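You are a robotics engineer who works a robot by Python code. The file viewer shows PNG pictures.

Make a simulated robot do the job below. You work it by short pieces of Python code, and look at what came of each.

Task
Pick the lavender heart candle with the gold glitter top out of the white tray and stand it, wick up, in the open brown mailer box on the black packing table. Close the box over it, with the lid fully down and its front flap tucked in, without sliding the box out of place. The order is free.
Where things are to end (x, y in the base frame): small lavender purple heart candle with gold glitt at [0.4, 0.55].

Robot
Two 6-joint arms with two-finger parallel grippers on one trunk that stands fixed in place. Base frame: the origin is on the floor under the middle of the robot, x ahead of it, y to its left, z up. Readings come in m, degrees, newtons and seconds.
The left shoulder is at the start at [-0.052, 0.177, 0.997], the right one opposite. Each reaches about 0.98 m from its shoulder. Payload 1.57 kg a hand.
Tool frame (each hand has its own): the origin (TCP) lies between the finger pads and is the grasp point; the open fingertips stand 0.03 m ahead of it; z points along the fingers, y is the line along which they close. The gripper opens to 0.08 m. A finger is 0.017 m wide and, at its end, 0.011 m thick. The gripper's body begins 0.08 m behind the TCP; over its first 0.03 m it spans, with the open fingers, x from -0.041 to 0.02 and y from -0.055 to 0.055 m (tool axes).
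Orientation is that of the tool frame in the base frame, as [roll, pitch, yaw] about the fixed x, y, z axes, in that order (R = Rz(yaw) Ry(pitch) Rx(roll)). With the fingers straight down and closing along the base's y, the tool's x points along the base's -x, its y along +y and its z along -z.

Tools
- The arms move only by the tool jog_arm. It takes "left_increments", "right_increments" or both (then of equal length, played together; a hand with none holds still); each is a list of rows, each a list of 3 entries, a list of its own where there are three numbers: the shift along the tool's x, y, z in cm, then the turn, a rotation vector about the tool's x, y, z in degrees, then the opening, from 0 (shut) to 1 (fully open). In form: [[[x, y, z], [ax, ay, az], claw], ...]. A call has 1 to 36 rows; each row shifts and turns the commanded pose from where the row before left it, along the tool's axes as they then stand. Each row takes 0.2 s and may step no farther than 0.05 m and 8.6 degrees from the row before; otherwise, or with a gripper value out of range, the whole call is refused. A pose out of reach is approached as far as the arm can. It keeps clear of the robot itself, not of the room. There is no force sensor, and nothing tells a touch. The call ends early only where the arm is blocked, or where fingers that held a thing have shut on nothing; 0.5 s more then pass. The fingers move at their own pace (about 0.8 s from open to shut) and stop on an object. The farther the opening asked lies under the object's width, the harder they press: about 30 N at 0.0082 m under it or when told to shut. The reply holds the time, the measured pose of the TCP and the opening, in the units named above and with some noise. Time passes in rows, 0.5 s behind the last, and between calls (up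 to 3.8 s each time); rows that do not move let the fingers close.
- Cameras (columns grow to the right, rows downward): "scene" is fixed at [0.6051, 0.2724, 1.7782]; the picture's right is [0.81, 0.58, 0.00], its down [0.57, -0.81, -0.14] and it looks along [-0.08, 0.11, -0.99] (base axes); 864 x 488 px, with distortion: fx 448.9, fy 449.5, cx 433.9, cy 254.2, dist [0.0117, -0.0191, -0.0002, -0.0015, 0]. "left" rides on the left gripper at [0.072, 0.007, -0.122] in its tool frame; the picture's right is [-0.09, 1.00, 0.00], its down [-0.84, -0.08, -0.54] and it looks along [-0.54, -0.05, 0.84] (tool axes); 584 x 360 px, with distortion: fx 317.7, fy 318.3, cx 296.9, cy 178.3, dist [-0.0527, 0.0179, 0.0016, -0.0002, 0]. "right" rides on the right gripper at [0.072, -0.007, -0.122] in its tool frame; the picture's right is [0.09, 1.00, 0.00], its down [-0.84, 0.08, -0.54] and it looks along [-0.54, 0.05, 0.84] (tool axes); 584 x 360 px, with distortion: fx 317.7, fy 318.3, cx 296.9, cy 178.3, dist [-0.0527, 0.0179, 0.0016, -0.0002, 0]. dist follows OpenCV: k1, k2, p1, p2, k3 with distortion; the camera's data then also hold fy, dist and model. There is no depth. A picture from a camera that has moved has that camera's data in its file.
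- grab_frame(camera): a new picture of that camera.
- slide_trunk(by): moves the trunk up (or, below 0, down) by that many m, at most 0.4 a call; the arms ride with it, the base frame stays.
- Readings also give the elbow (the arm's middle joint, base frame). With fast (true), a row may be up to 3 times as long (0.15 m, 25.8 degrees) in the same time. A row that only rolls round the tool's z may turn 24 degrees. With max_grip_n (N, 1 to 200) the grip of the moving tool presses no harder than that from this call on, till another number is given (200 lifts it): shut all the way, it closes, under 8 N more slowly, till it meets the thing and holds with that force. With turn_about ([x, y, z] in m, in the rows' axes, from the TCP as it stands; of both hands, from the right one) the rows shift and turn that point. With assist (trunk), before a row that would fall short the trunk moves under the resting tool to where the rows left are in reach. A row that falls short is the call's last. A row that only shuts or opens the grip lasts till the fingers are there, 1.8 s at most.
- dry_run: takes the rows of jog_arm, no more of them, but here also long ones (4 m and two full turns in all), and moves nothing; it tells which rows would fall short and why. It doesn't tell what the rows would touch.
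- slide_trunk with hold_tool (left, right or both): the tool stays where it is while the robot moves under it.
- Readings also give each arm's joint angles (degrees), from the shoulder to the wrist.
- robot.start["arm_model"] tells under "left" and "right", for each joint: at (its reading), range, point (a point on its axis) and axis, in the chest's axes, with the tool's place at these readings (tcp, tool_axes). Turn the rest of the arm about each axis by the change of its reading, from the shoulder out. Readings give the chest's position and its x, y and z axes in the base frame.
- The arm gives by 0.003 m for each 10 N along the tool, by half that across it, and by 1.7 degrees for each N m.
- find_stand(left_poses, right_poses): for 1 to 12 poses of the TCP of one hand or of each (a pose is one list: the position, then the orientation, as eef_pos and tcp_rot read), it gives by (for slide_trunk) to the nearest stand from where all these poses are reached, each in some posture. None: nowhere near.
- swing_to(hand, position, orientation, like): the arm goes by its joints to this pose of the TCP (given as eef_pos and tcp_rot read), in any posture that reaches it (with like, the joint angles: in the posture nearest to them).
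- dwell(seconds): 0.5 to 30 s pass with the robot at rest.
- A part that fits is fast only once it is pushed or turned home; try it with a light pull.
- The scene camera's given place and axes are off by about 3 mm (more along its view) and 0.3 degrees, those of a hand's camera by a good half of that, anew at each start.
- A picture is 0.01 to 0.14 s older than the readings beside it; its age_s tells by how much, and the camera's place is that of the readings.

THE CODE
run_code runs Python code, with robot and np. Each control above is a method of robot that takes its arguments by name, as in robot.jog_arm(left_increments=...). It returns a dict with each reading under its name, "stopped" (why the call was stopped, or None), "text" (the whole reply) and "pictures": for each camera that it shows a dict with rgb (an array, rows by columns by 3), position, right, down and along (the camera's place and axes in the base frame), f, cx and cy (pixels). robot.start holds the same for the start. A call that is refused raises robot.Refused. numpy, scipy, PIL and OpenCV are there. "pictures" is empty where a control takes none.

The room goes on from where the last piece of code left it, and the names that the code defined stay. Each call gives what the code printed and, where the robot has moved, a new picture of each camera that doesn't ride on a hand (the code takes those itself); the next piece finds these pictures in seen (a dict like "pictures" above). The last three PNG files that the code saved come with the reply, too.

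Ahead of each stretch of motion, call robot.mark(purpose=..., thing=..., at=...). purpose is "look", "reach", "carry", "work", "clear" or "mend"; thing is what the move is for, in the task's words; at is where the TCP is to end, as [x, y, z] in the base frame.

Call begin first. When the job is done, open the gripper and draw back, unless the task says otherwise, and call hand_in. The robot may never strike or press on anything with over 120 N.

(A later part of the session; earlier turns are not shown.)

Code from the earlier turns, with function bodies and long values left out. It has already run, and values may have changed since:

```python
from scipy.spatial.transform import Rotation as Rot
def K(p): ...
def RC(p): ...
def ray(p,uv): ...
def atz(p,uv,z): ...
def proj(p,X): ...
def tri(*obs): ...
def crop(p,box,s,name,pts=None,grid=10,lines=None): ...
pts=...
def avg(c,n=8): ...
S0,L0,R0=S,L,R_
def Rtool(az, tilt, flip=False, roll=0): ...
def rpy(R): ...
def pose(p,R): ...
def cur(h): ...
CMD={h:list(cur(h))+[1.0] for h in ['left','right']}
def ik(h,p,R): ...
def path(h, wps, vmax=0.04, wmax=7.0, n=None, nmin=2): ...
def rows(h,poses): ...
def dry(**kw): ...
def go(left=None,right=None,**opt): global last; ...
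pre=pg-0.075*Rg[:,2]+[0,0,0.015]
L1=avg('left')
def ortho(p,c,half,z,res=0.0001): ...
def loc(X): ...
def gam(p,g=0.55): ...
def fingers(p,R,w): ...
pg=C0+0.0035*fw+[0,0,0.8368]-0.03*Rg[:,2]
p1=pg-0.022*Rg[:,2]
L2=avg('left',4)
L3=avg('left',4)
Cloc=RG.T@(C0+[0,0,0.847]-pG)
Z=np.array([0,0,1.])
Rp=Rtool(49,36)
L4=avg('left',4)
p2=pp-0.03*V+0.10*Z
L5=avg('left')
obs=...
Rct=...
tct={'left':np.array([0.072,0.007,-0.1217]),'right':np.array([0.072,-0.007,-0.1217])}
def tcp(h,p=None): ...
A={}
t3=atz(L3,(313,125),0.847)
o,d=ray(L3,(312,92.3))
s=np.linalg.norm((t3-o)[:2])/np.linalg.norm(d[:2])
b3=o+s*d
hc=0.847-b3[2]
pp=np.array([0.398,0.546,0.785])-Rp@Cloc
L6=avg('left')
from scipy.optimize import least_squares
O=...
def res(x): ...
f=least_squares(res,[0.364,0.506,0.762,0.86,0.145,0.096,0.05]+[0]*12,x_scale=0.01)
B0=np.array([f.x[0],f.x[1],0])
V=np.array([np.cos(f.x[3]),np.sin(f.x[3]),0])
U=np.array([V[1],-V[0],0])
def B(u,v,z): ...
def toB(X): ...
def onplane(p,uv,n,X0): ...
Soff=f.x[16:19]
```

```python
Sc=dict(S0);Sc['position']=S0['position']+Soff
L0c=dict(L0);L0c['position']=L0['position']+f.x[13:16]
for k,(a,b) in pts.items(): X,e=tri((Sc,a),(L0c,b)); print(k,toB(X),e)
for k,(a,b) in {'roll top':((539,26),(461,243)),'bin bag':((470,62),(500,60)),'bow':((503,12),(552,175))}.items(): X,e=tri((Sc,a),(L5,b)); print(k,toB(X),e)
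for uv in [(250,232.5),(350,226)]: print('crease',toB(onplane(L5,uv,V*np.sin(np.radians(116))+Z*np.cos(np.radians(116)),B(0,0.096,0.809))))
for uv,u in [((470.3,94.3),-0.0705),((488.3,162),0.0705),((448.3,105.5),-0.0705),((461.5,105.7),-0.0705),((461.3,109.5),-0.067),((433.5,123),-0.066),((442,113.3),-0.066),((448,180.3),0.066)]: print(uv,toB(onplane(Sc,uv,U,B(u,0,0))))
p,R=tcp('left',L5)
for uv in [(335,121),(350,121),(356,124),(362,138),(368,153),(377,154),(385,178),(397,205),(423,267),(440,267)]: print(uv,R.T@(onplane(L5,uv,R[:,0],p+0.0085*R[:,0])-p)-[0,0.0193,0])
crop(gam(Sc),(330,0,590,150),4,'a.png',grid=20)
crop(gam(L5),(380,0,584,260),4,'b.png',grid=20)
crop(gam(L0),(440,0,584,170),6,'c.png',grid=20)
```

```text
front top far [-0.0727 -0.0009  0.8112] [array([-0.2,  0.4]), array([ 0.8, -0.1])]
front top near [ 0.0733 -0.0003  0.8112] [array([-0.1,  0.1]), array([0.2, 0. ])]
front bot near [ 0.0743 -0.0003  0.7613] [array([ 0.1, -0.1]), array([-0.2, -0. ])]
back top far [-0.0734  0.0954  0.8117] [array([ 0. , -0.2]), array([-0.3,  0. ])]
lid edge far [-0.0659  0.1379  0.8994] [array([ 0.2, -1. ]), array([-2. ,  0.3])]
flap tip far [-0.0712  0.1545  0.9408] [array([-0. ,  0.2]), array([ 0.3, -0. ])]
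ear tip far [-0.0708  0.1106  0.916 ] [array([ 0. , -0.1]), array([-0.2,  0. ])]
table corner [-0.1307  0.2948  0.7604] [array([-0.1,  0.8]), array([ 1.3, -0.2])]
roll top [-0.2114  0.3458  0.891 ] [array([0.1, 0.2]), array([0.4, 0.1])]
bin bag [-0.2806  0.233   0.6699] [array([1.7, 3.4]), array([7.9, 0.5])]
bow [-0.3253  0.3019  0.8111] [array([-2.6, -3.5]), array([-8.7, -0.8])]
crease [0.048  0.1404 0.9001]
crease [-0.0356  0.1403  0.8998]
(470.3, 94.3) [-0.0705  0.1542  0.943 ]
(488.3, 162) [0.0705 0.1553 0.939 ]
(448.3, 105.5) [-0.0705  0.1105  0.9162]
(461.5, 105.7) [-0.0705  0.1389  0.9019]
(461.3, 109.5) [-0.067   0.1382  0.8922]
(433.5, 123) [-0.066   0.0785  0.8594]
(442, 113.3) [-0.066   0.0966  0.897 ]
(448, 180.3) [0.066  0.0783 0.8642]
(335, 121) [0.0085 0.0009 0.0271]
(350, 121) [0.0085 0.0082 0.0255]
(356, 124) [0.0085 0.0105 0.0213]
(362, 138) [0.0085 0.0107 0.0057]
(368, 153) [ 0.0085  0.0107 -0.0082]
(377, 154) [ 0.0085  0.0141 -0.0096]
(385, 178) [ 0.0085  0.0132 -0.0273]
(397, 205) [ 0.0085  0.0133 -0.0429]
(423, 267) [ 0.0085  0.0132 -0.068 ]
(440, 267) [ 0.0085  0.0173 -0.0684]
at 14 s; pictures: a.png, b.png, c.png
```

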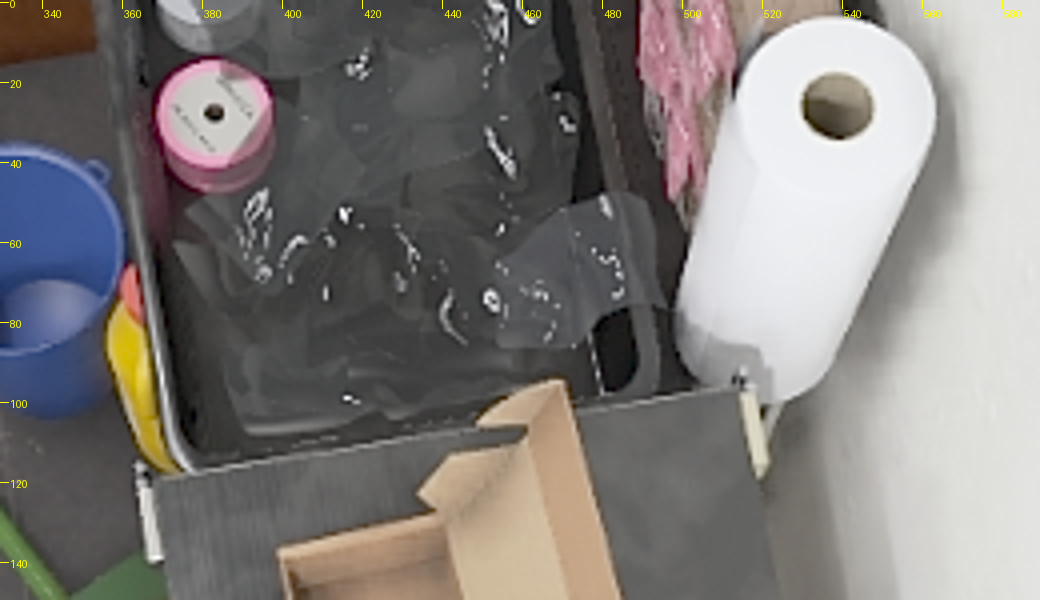

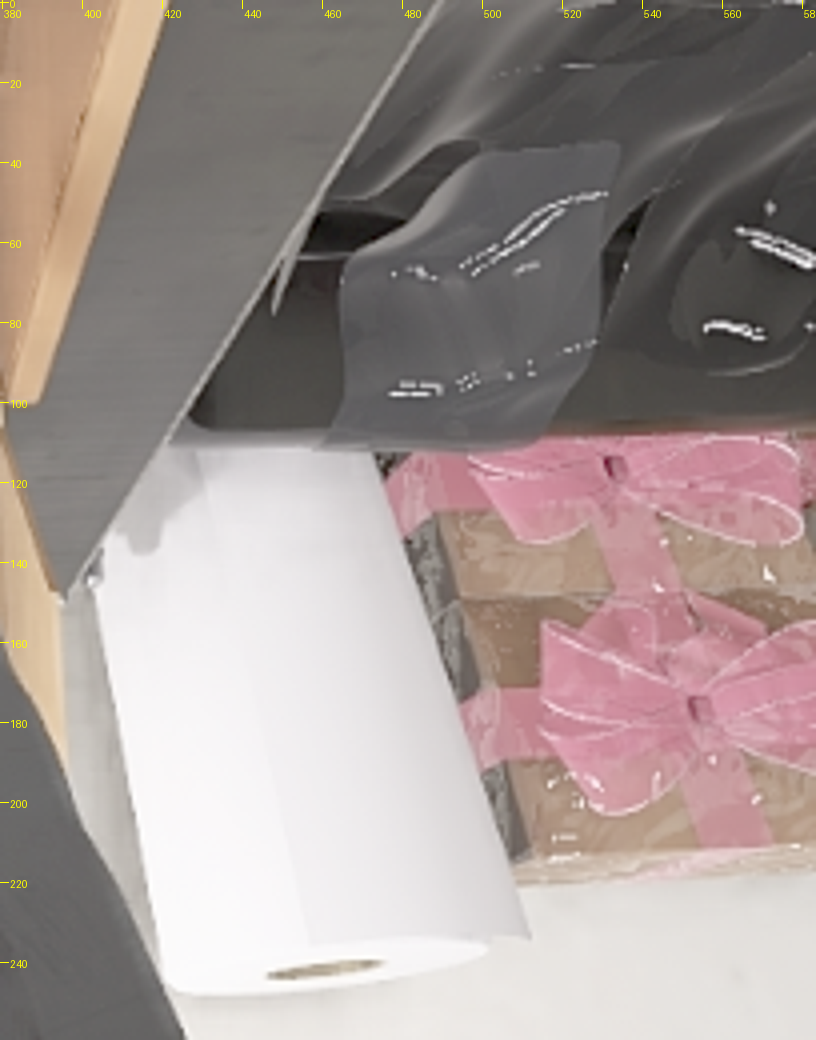

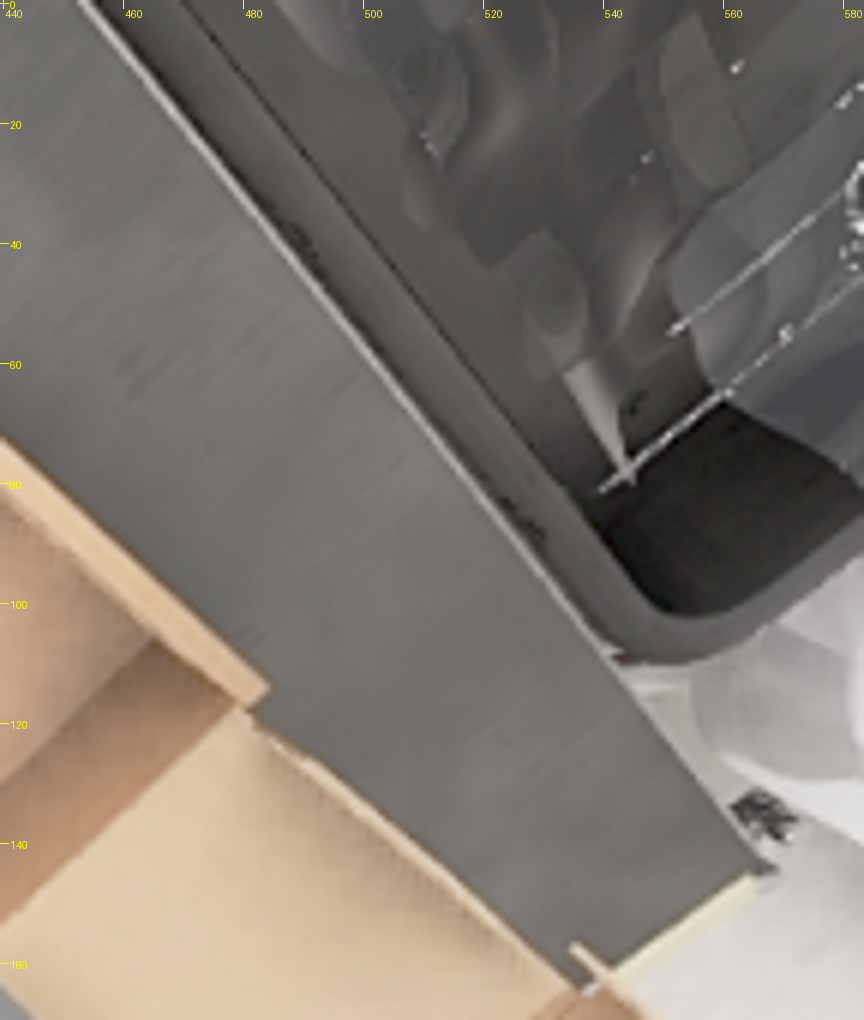

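```python
pp2=pp-0.0026*Z
go(left=[(pp2,Rp,0)])
La=avg('left',3)
p3=pp2+0.075*Z-0.022*V
robot.mark(purpose='clear',thing='lavender heart candle with the gold glitter top',at=[float(x) for x in p3])
go(left=[(pp2,Rp,0.7)]+[(pp2+(p3-pp2)*s,Rp,0.7) for s in (0.15,0.45,0.8,1)])
L7=avg('left');S7=avg('scene');print(tcp('left',L7)[0])
crop(gam(La),(190,70,410,210),4,'c.png')
crop(L7,(0,0,584,360),2,'a.png',grid=20)
crop(S7,(385,85,505,215),8,'b.png')
```

```text
stopped: None t 14.2 chest [-0.0822, -0.0004, 1.0017]
left [0.385  0.5365 0.7977] [179.9, 36.0, -130.9] w 0.0376 err mm [-1.9  0.3  2.3] deg [0.05 0.06 0.16] q [36.6, 30.1, 0.0, 148.3, -5.0, 48.7, 16.5]
stopped: None t 15.8 chest [-0.082, 0.0, 1.0016]
left [0.3721 0.5182 0.8715] [179.4, 36.1, -131.2] w 0.0553 err mm [-0.4 -1.4  1.1] deg [0.39 0.3  0.15] q [36.3, 16.0, 0.0, 137.3, -5.8, 48.7, 17.0]
[0.3719 0.5182 0.8696]
at 16 s; pictures: scene, c.png, a.png, b.png
```

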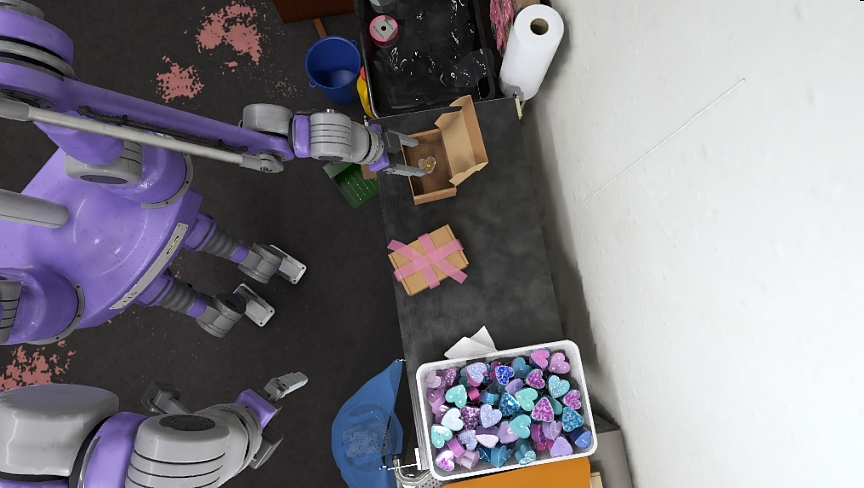

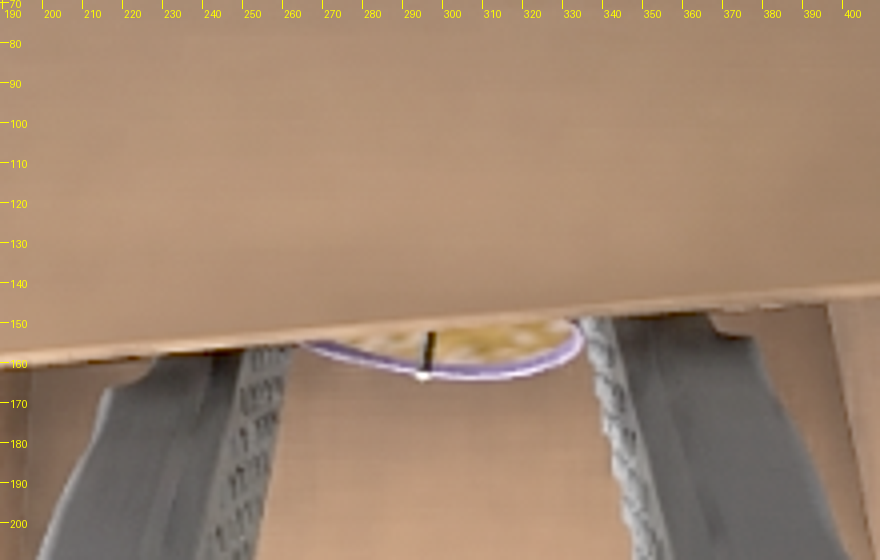

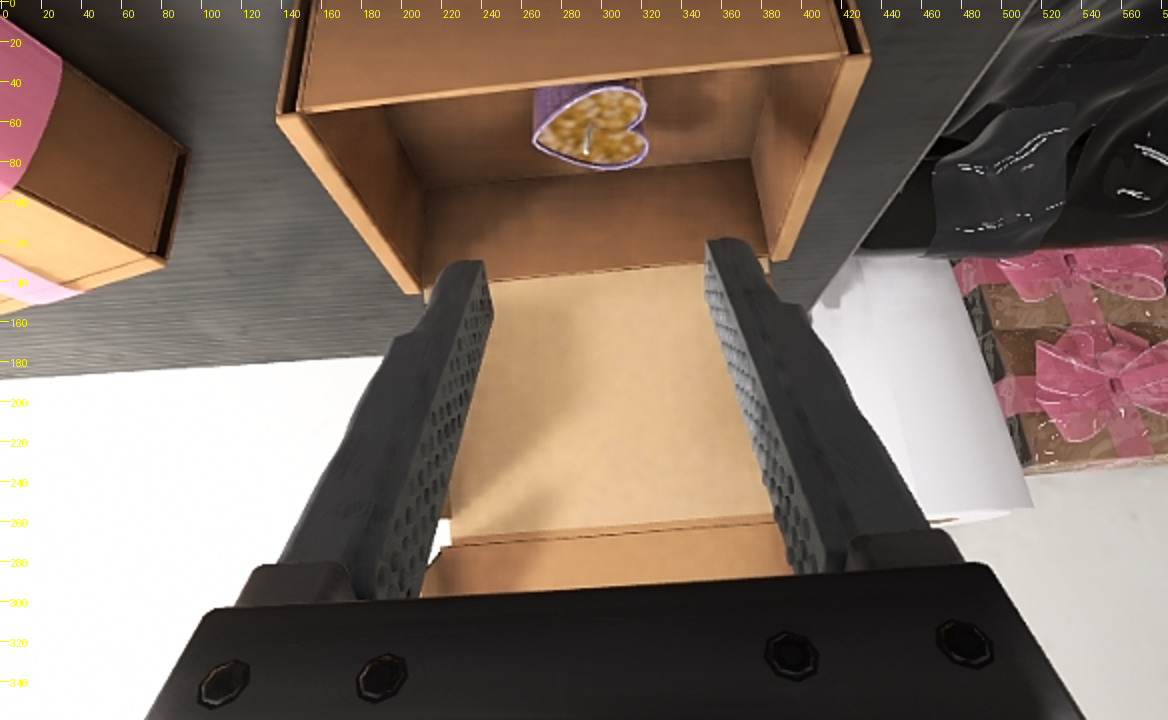

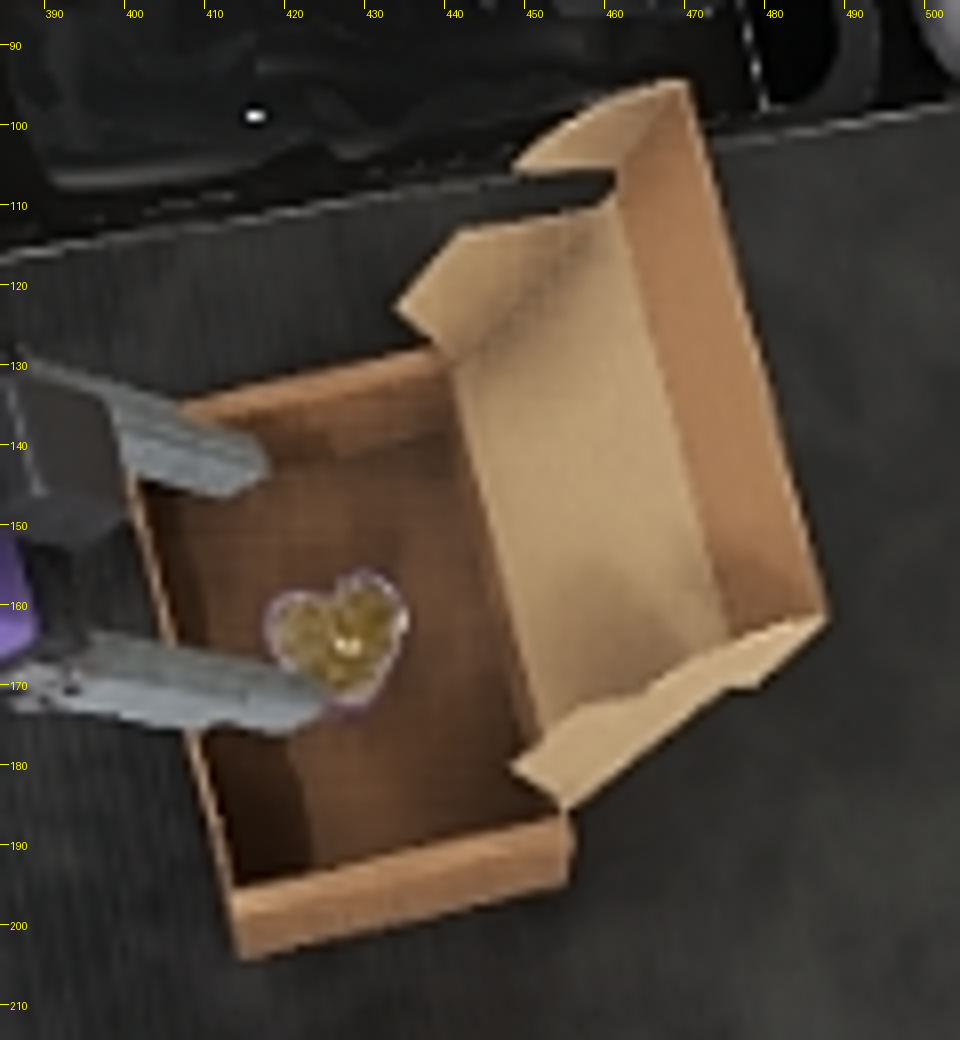

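```python
from scipy.spatial import cKDTree
S7c=dict(S7);S7c['position']=S7['position']+Soff
print('wick',tri((S7c,(427.7,165)),(L7,(292.5,76))))
HV,HZ=0.0962,0.809
def lidpt(th,u,r,n):  # n: toward the lid's outside
    t=np.radians(th); return B(u,HV-r*np.cos(t)+n*np.sin(t),HZ+r*np.sin(t)+n*np.cos(t))
LL,FL=0.0995,0.047
def flappt(th,ph,u,r,n):
    t=np.radians(th-ph); return lidpt(th,u,LL,0)+V*(-r*np.cos(t)+n*np.sin(t))+Z*(r*np.sin(t)+n*np.cos(t))
def boxcloud(th,ph):
    g=lambda a,b:np.linspace(a,b,max(2,int(abs(b-a)/0.002)+1))
    lid=[lidpt(th,u,r,0.001) for u in g(-.067,.067) for r in g(0,LL)]+[lidpt(th,s*.066,r,n) for s in(1,-1) for r in g(0.005,0.095) for n in g(0,-0.04) if -n<r and -n<(0.097-r)*2.5]
    flap=[flappt(th,ph,u,r,0.001) for u in g(-.0715,.0715) for r in g(0.002,FL)]+[flappt(th,ph,s*.071,r,n) for s in(1,-1) for r in g(0.003,FL) for n in g(0,-0.035) if np.hypot(r,n)<=FL]
    base=[B(u,v,z) for u in g(-.0735,.0735) for v in (0,0.097) for z in g(.761,.809)]+[B(u,v,z) for u in (-.0735,.0735) for v in g(0,0.097) for z in g(.761,.811)]
    return {k:cKDTree(np.array(x)) for k,x in dict(lid=lid,flap=flap,base=base).items()}
def blk(x,y,z,s):
    a=[np.linspace(*r,max(2,int(abs(r[1]-r[0])/s)+1)) for r in (x,y,z)]; return np.stack(np.meshgrid(*a),-1).reshape(-1,3)
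def handcloud(g):
    w=g*0.04; o=[]
    for s in (1,-1):
        o+=[blk((-.0085,.0085),(s*w,s*(w+.011)),(-.009,.029),.003),blk((-.011,.011),(s*w,s*(w+.0145)),(-.08,-.009),.005)]
    o+=[blk((-.041,.02),(-.055,.055),(-.11,-.07),.008),blk((-.045,.045),(-.055,.055),(-.25,-.11),.015),blk((.04,.10),(-.03,.035),(-.16,-.10),.01)]
    return np.vstack(o)
def clear(ps,bc):
    p,R,g=ps; X=p+handcloud(g)@R.T
    return {k:round(float(t.query(X)[0].min())*1000,1) for k,t in bc.items()}
AZV=np.degrees(f.x[3])
def tip(u,v,z,az,tilt,g=0,roll=0):
    R=Rtool(AZV+az,tilt,roll=roll); return (B(u,v,z)-0.03*R[:,2],R,g)
bc=boxcloud(115.5,5)
wl=[tip(-0.07,0.042,0.858,-25,41,0.1),tip(-0.10,0.09,0.862,-48,47),tip(-0.09,0.15,0.862,-68,52),tip(-0.047,0.158,0.862,-84,56)]
wr=[tip(0.008,-0.085,0.865,14,50)]
print(len(path('left',wl)),len(path('right',wr)))
n=18
pl=path('left',wl,n=n);pr=path('right',wr,n=n)
def segd(a,b):
    A_=np.vstack([np.linspace(x,y,12) for x,y in zip(a,a[1:])]);B_=np.vstack([np.linspace(x,y,12) for x,y in zip(b,b[1:])])
    return round(float(cKDTree(A_).query(B_)[0].min()),3)
for i,(a,b) in enumerate(zip(pl,pr)):
    k=ik('left',a[0],a[1]);m=ik('right',b[0],b[1])
    gl=pl[i-3][2] if i>=3 else 0.7
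    print(toB(a[0]+0.03*a[1][:,2]),k['q'],k['D'],clear((a[0],a[1],gl),bc),m['q'],segd([k['elbow'],k['w0'],k['w'],a[0]],[m['elbow'],m['w0'],m['w'],b[0]]))
dry(left=pl,right=pr)
```

```text
wick (array([0.3964, 0.5466, 0.7896]), [array([-0. ,  0.1]), array([0.3, 0.1])])
14 15
[-0.0089  0.0302  0.8474] [ 38.4  15.8 137.7  -1.6  47.9  11.2] 0.321 {'lid': 45.1, 'flap': 94.9, 'base': 40.4} [ 25.9  30.5  59.3   3.3  81.6 -24.7] 0.338
[-0.0228  0.0291  0.8499] [ 41.8  15.3 138.7   5.   46.9   0.9] 0.314 {'lid': 39.4, 'flap': 89.8, 'base': 36.2} [ 27.8  26.   65.4   3.3  79.2 -23.7] 0.335
[-0.0391  0.0292  0.8528] [ 46.2  15.3 139.5  13.5  46.9 -12.2] 0.309 {'lid': 36.6, 'flap': 85.0, 'base': 37.2} [ 30.2  21.9  71.5   3.4  76.2 -22.4] 0.332
[-0.0533  0.0314  0.8553] [ 50.3  16.  140.1  21.7  48.2 -24.6] 0.311 {'lid': 34.9, 'flap': 81.2, 'base': 40.1} [ 32.6  19.   76.8   3.5  73.2 -21.2] 0.328
[-0.0646  0.0366  0.8572] [ 53.9  17.5 140.2  28.8  50.5 -35.8] 0.318 {'lid': 32.4, 'flap': 76.6, 'base': 43.7} [ 34.9  16.8  81.7   3.6  70.2 -19.9] 0.325
[-0.0723  0.0453  0.8584] [ 56.8  19.8 139.9  34.9  53.3 -45.3] 0.33 {'lid': 27.4, 'flap': 70.2, 'base': 44.6} [ 37.3  15.3  86.3   3.8  67.2 -18.6] 0.321
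[-0.0793  0.0557  0.8595] [ 59.4  22.5 139.3  40.4  56.8 -53.9] 0.347 {'lid': 23.6, 'flap': 63.9, 'base': 43.5} [ 39.6  14.3  90.9   4.   64.2 -17.2] 0.317
[-0.0864  0.0667  0.8604] [ 61.7  25.6 138.3  44.9  60.6 -61.3] 0.366 {'lid': 16.2, 'flap': 58.7, 'base': 44.4} [ 41.8  13.9  95.3   4.2  61.3 -15.7] 0.314
[-0.0931  0.0777  0.8613] [ 63.6  28.8 137.   48.6  64.7 -67.9] 0.388 {'lid': 14.7, 'flap': 54.8, 'base': 46.8} [ 44.   14.1  99.8   4.5  58.4 -14.1] 0.31
[-0.0991  0.0883  0.8619] [ 65.2  32.1 135.4  51.7  68.8 -73.7] 0.41 {'lid': 20.0, 'flap': 52.3, 'base': 50.0} [ 46.1  14.8 104.2   4.6  55.5 -12.4] 0.307
[-0.103   0.1012  0.8623] [ 66.3  35.9 133.1  54.2  73.1 -78.5] 0.437 {'lid': 25.2, 'flap': 49.3, 'base': 52.8} [ 48.1  16.  108.6   4.7  52.7 -10.5] 0.302
[-0.1029  0.1194  0.8623] [ 66.5  40.2 129.8  56.2  77.  -82.5] 0.469 {'lid': 26.4, 'flap': 45.0, 'base': 54.3} [ 50.1  17.8 113.    4.8  49.9  -8.4] 0.295
[-0.0988  0.1374  0.8621] [ 66.3  44.7 126.2  57.8  80.5 -86. ] 0.5 {'lid': 22.8, 'flap': 37.4, 'base': 58.9} [ 51.9  20.  117.3   4.6  47.1  -6.1] 0.286
[-0.0908  0.1495  0.862 ] [ 65.7  48.5 123.1  59.2  83.8 -89.3] 0.525 {'lid': 20.5, 'flap': 30.9, 'base': 63.0} [ 53.6  22.7 121.5   4.3  44.4  -3.6] 0.276
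[-0.0797  0.1551  0.862 ] [ 65.   51.8 120.4  60.4  87.3 -92. ] 0.545 {'lid': 18.0, 'flap': 24.9, 'base': 64.7} [ 55.3  25.9 125.5   3.8  41.7  -0.7] 0.266
[-0.0667  0.1585  0.862 ] [ 64.   54.8 117.8  61.5  90.7 -94.6] 0.563 {'lid': 15.1, 'flap': 18.3, 'base': 66.8} [ 56.8  29.4 129.3   2.9  39.1   2.5] 0.257
[-0.0541  0.1588  0.862 ] [ 63.1  57.  115.9  62.2  93.3 -96.5] 0.575 {'lid': 11.2, 'flap': 9.5, 'base': 68.4} [ 57.9  32.5 132.1   1.9  37.1   5.5] 0.249
[-0.047  0.158  0.862] [ 62.5  57.9 115.1  62.5  94.5 -97.4] 0.58 {'lid': 5.5, 'flap': 6.2, 'base': 67.9} [ 58.5  34.1 133.4   1.4  36.1   7. ] 0.246
every row is in reach
at 16 s; pictures: scene
```

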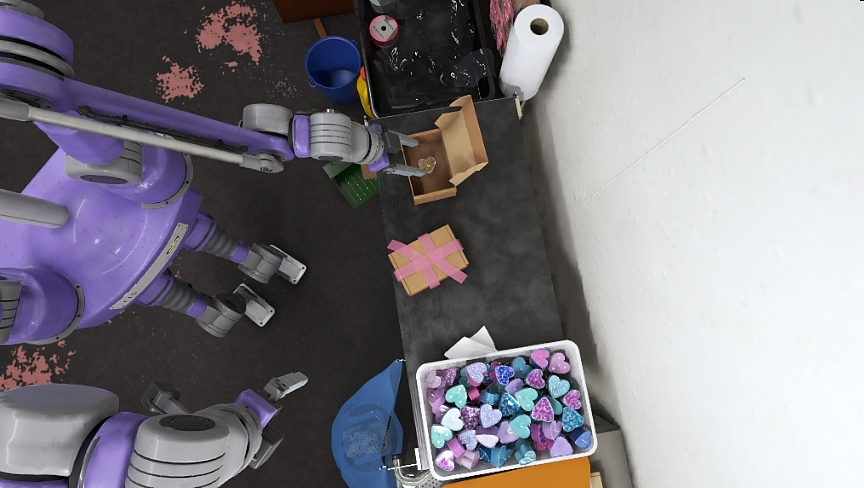

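```python
wl=[tip(-0.072,0.038,0.858,-26,41,0),tip(-0.104,0.088,0.860,-50,47),tip(-0.092,0.148,0.860,-72,52),tip(-0.047,0.155,0.859,-90,56)]
pl=[(p,R,0.0) for p,R,g in path('left',wl,n=n)]
pl[0]=(pl[0][0],pl[0][1],0.45);pl[1]=(pl[1][0],pl[1][1],0.2)
print([min(clear((a[0],a[1],np.clip(0.7-0.2*(i-3),0,0.7)),bc).values()) for i,a in enumerate(pl)],clear(pl[-1],bc),ik('left',*pl[-1][:2])['D'])
d=robot.dry_run(left_increments=rows('left',pl),right_increments=rows('right',pr))['text'];print(d)
assert d.startswith('every row')
robot.mark(purpose='reach',thing='lid of the brown mailer box',at=[float(x) for x in pl[-1][0]])
go(left=pl,right=pr,max_grip_n=200)
def outline(th,ph):
    return [[B(u,v,z) for u,v in [(-.0735,0),(.0735,0),(.0735,.097),(-.0735,.097),(-.0735,0)]] for z in (0.761,0.8102)]+[[lidpt(th,u,r,0) for u,r in [(-.067,0),(-.067,LL),(.067,LL),(.067,0)]],[flappt(th,ph,u,r,0) for u,r in [(-.0715,0),(-.0715,FL),(.0715,FL),(.0715,0)]]]
def look(th=None,ph=None):
    global Ln,Rn,Sn
    Ln=avg('left',4);Rn=avg('right',4);Sn=avg('scene',4);Sn['position']=Sn['position']+Soff
    ln=outline(th,ph) if th is not None else None
    for h,p_ in (('left',Ln),('right',Rn)):
        t,R=tcp(h,p_);t2,R2=cur(h);print(h,'tip',toB(t+0.03*R[:,2]),toB(t2+0.03*R2[:,2]),'cmd',toB(CMD[h][0]+0.03*CMD[h][1][:,2]))
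    crop(Ln,(0,0,584,360),2,'a.png',grid=20,lines=ln);crop(Rn,(0,0,584,360),2,'b.png',grid=20,lines=ln);crop(Sn,(365,85,505,225),6,'c.png',lines=ln)
look(115.5,5)
```

```text
[40.1, 36.2, 37.9, 38.5, 35.8, 29.7, 23.9, 19.6, 21.4, 27.5, 30.9, 30.2, 25.0, 21.0, 17.9, 15.3, 12.1, 7.5] {'lid': 7.5, 'flap': 9.6, 'base': 64.1} 0.598
every row is in reach
stopped: None t 19.9 chest [-0.0818, 0.0001, 1.0017]
left [0.4112 0.6706 0.8761] [-179.7, 55.7, 139.0] w 0.0 err mm [-1.7 -1.9  0.3] deg [ 0.07  0.34 -0.1 ] q [62.2, 60.9, 0.0, 111.9, 61.3, 99.2, -100.7]
right [0.301  0.4201 0.8831] [179.9, 49.8, -117.3] w 0.0003 err mm [-3.6  1.3 -1.2] deg [-0.15  0.15 -0.07] q [-58.8, 34.2, 0.0, 133.7, -2.0, 36.1, -6.2]
left tip [-0.0479  0.1529  0.8597] [-0.0471  0.1524  0.8592] cmd [-0.047  0.155  0.859]
right tip [ 0.0055 -0.0854  0.8636] [ 0.0044 -0.0865  0.8637] cmd [ 0.008 -0.085  0.865]
at 20 s; pictures: scene, a.png, b.png, c.png
```

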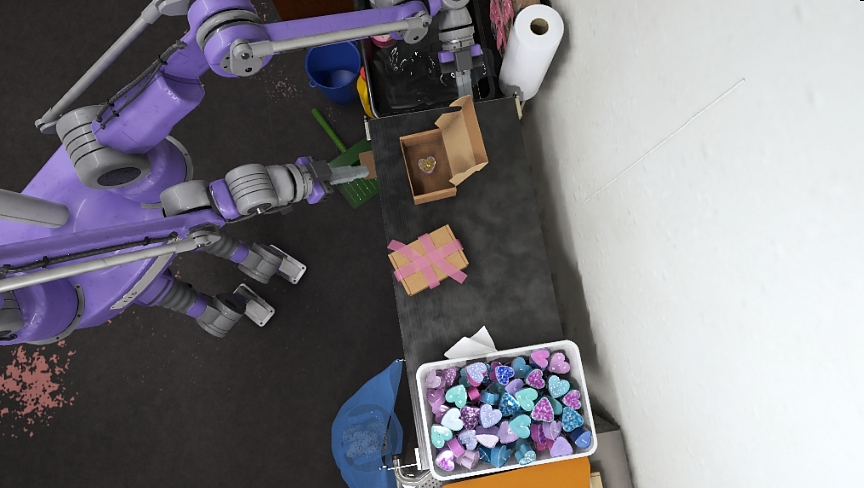

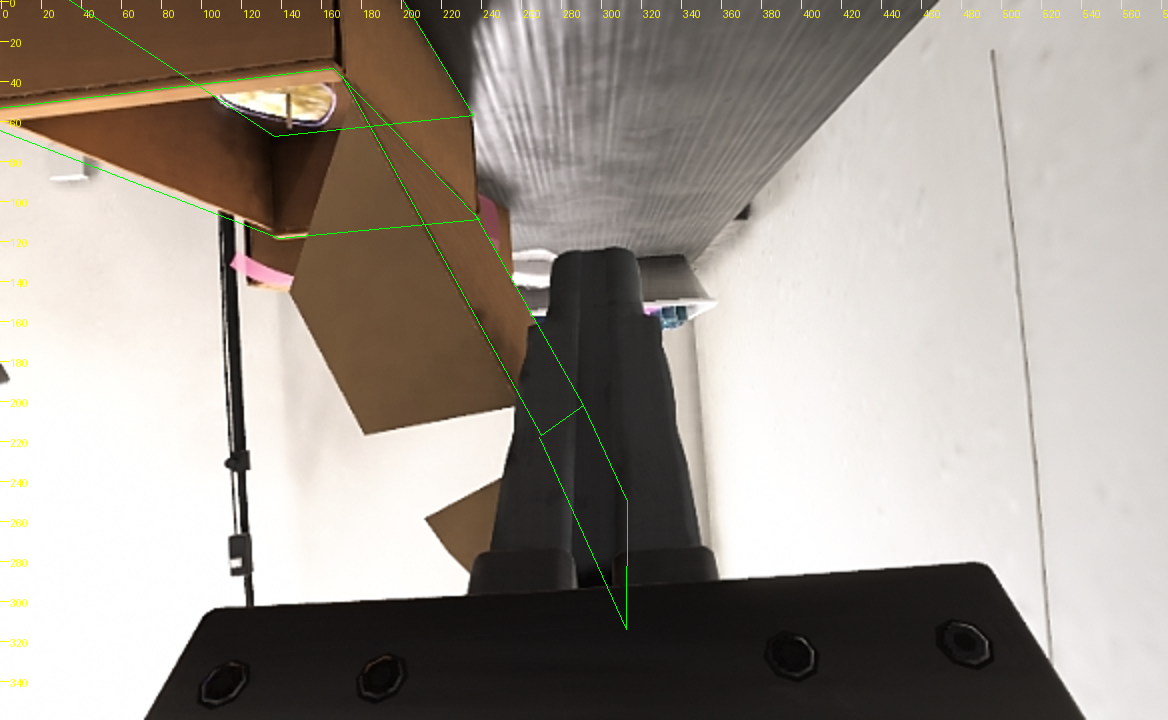

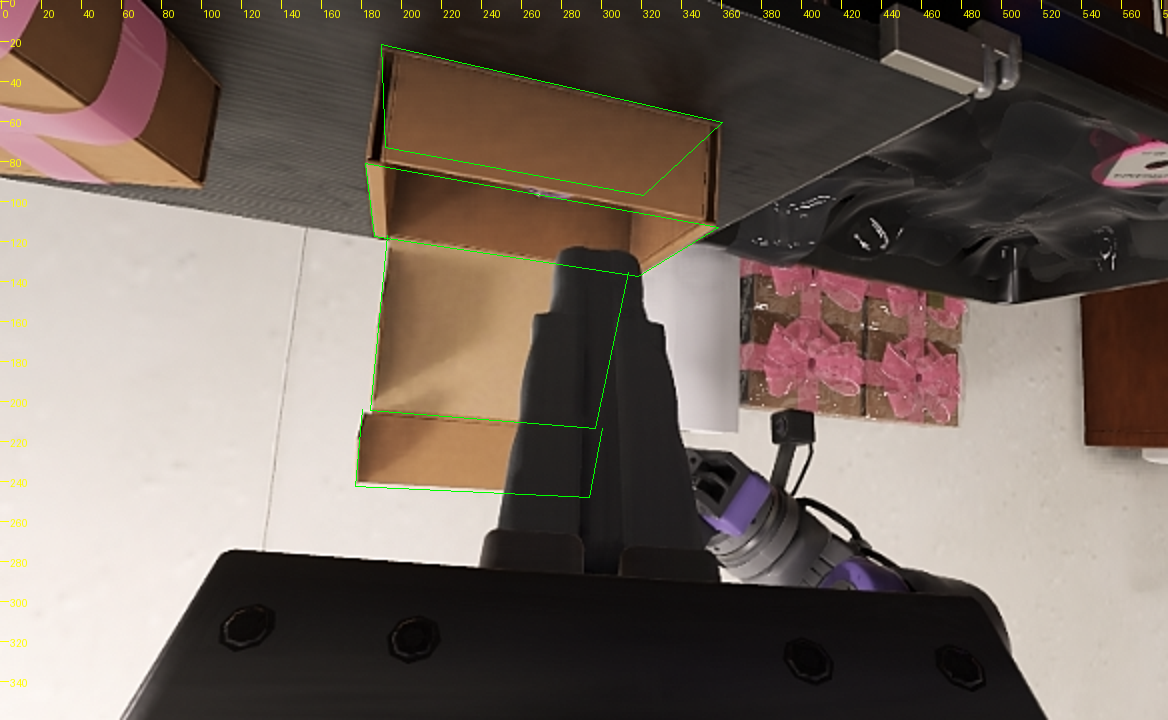

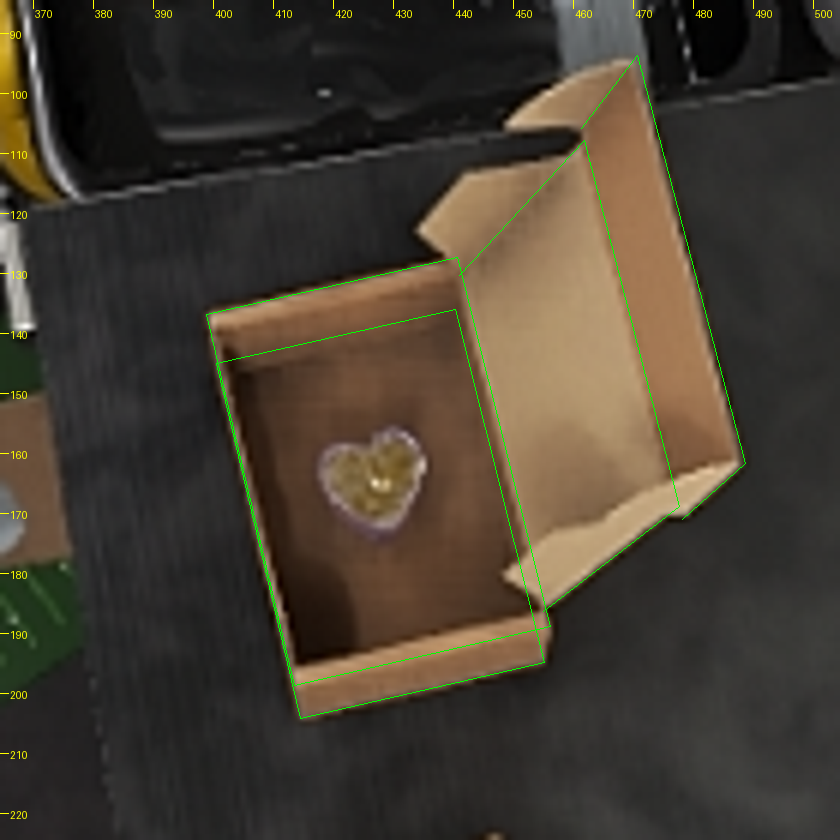

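```python
HC=handcloud(0)
def lidpose(th,press=0):
    r=np.interp(th,[0,85,115],[0.079,0.068,0.068]);u=np.interp(th,[0,85,115],[-0.025,-0.047,-0.047]);ti=np.interp(th,[0,85,115],[45,56,56])
    R=Rtool(AZV-90,ti); p=lidpt(th,u,r,0)-0.03*R[:,2]
    t=np.radians(th); nn=V*np.sin(t)+Z*np.cos(t); rr=-V*np.cos(t)+Z*np.sin(t)
    X=p+HC@R.T-B(0,HV,HZ); m=(abs(X@U)<0.068)&(X@rr<LL)
    return (p+nn*(0.0015-(X[m]@nn).min()-press),R,0)
for th in [115,105,95,85,75,60,40,20,0]:
    q=lidpose(th);print(th,toB(q[0]+0.03*q[1][:,2]),clear(q,boxcloud(th,5)),ik('left',*q[:2])['q'])
CMD['left'][0]=CMD['left'][0]-0.0018*V+0.0004*Z
dry(left=[lidpose(t) for t in range(110,-1,-10)])
robot.mark(purpose='work',thing='lid of the brown mailer box',at=[float(x) for x in lidpose(0)[0]])
go(left=[lidpose(t) for t in (114,107,99,90,82,76)])
look(76,5)
```

```text
115 [-0.047   0.1444  0.8616] {'lid': 0.8, 'flap': 8.4, 'base': 58.7} [  62.4   59.3  113.6   61.7   99.3 -100.9]
105 [-0.047   0.1314  0.87  ] {'lid': 0.8, 'flap': 6.3, 'base': 59.3} [  62.8   56.4  115.2   61.7   99.6 -101. ]
95 [-0.047   0.1166  0.8755] {'lid': 1.0, 'flap': 5.2, 'base': 60.6} [  63.2   53.5  117.2   61.6   99.9 -101.2]
85 [-0.047   0.1032  0.8779] {'lid': 0.8, 'flap': 2.3, 'base': 62.4} [  63.5   51.3  119.1   61.6  100.2 -101.4]
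75 [-0.0444  0.0916  0.8795] {'lid': 1.3, 'flap': 6.6, 'base': 64.2} [  63.3   48.8  120.3   60.3   99.8 -101.5]
60 [-0.0405  0.0728  0.8777] {'lid': 0.8, 'flap': 12.7, 'base': 64.0} [  63.    45.3  122.6   58.4   99.1 -101.7]
40 [-0.0354  0.0481  0.8665] {'lid': 1.0, 'flap': 16.7, 'base': 59.0} [  62.4   41.9  126.5   55.9   98.1 -101.7]
20 [-0.0302  0.028   0.845 ] {'lid': 0.8, 'flap': 16.0, 'base': 34.9} [  61.4   40.5  130.9   53.4   96.8 -101.5]
0 [-0.025   0.0172  0.8158] {'lid': 0.9, 'flap': 11.6, 'base': 6.4} [  60.1   41.4  135.1   51.    95.3 -101. ]
every row is in reach
stopped: None t 21.5 chest [-0.0819, -0.0001, 1.0017]
left [0.3729 0.6239 0.8992] [179.5, 54.4, 138.8] w 0.0 err mm [-1.1  0.   2.5] deg [0.5  0.14 0.36] q [63.3, 48.2, 0.0, 120.2, 60.1, 99.4, -101.7]
left tip [-0.0448  0.0913  0.8816] [-0.0456  0.0923  0.8817] cmd [-0.0447  0.0928  0.8794]
right tip [ 0.0055 -0.0855  0.8638] [ 0.0044 -0.0867  0.8641] cmd [ 0.008 -0.085  0.865]
at 22 s; pictures: scene, a.png, b.png, c.png
```

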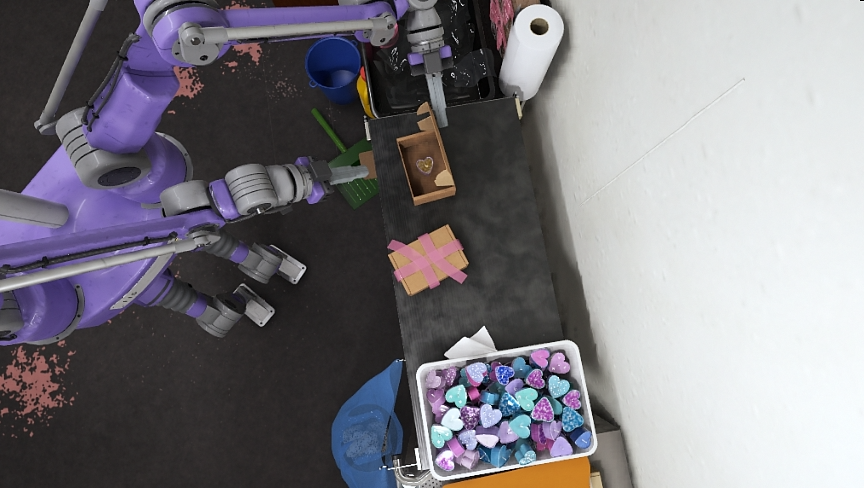

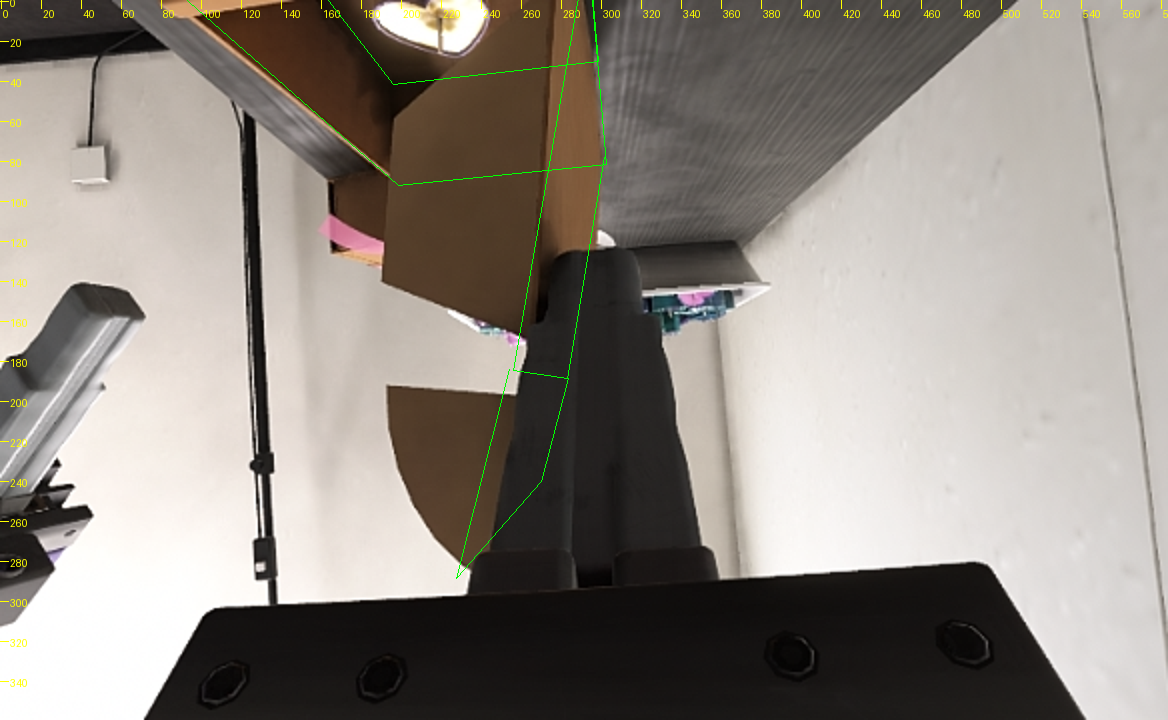

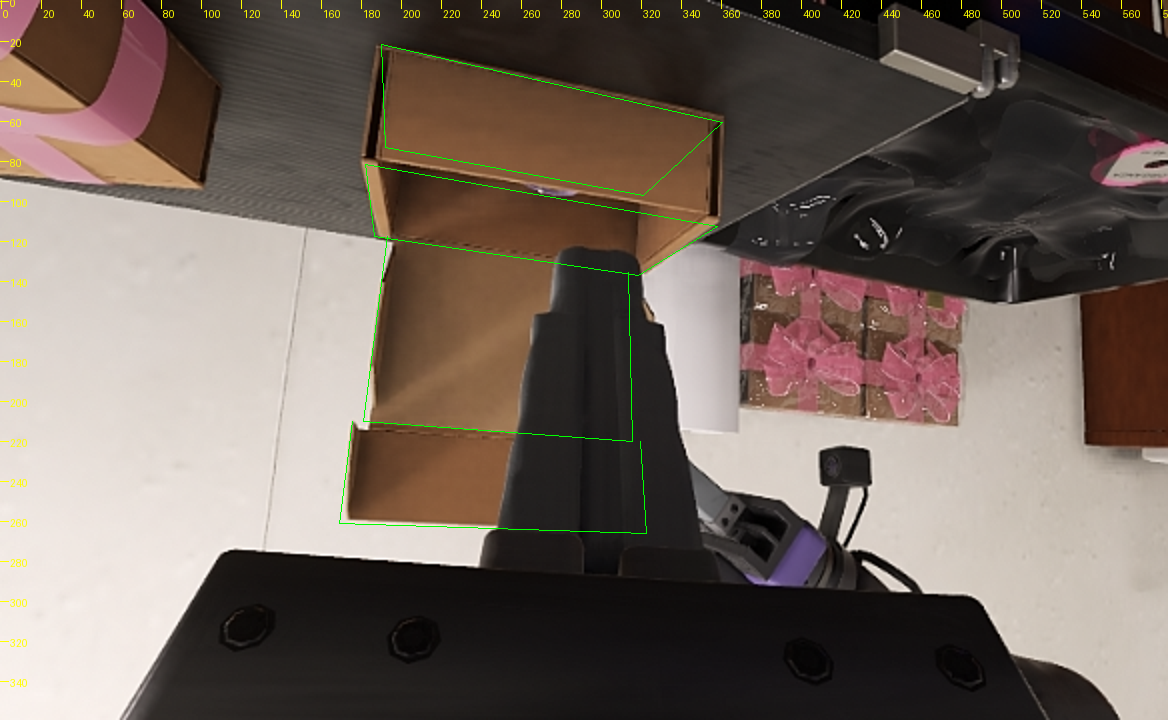

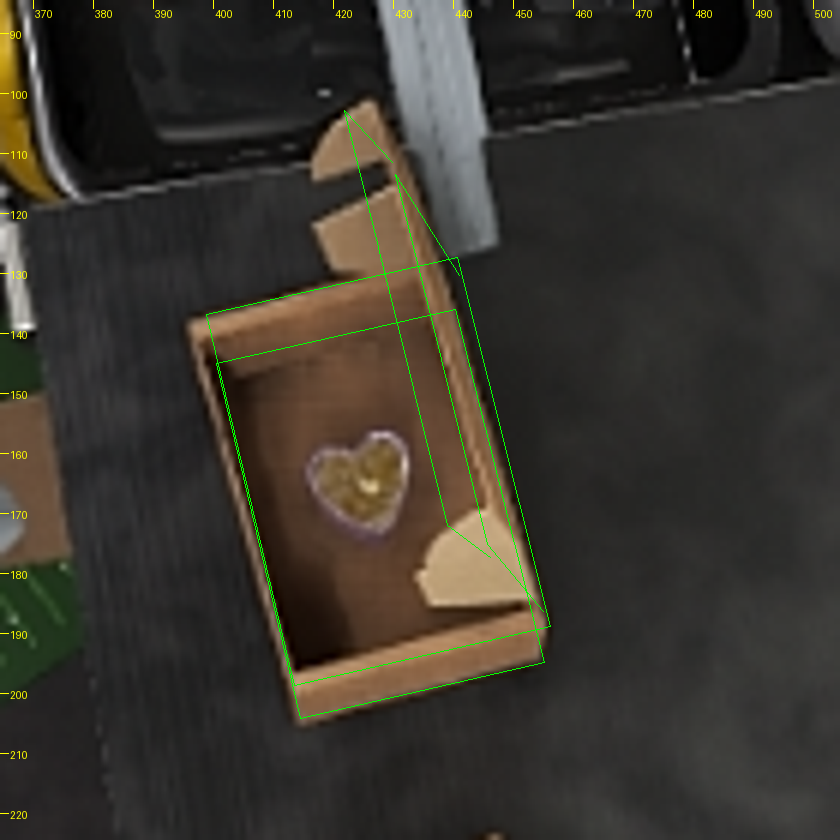

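```python
B00,U0,V0,AZV0=B0.copy(),U.copy(),V.copy(),AZV
def setbox(du,dv,da):
    global B0,U,V,AZV
    B0=B00+du*U0+dv*V0; AZV=AZV0+da; a=np.radians(AZV); V=np.array([np.cos(a),np.sin(a),0]);U=np.array([V[1],-V[0],0])
for uv in [(398.7,136.7),(395.5,138),(413.5,198.5),(413,198.9)]: print(toB(atz(Sn,uv,0.811)))
setbox(0.0012,-0.004,2.4)
ln=outline(82,5)
crop(gam(Ln),(60,0,360,300),3,'a.png',grid=20,lines=ln);crop(gam(Rn),(160,10,380,280),4,'b.png',grid=20,lines=ln);crop(Sn,(385,90,475,215),8,'c.png',lines=ln)
```

```text
[-0.0737 -0.0003  0.811 ]
[-0.0723 -0.008   0.811 ]
[ 0.073  -0.0002  0.811 ]
[ 0.0737 -0.0014  0.811 ]
at 22 s; pictures: a.png, b.png, c.png
```

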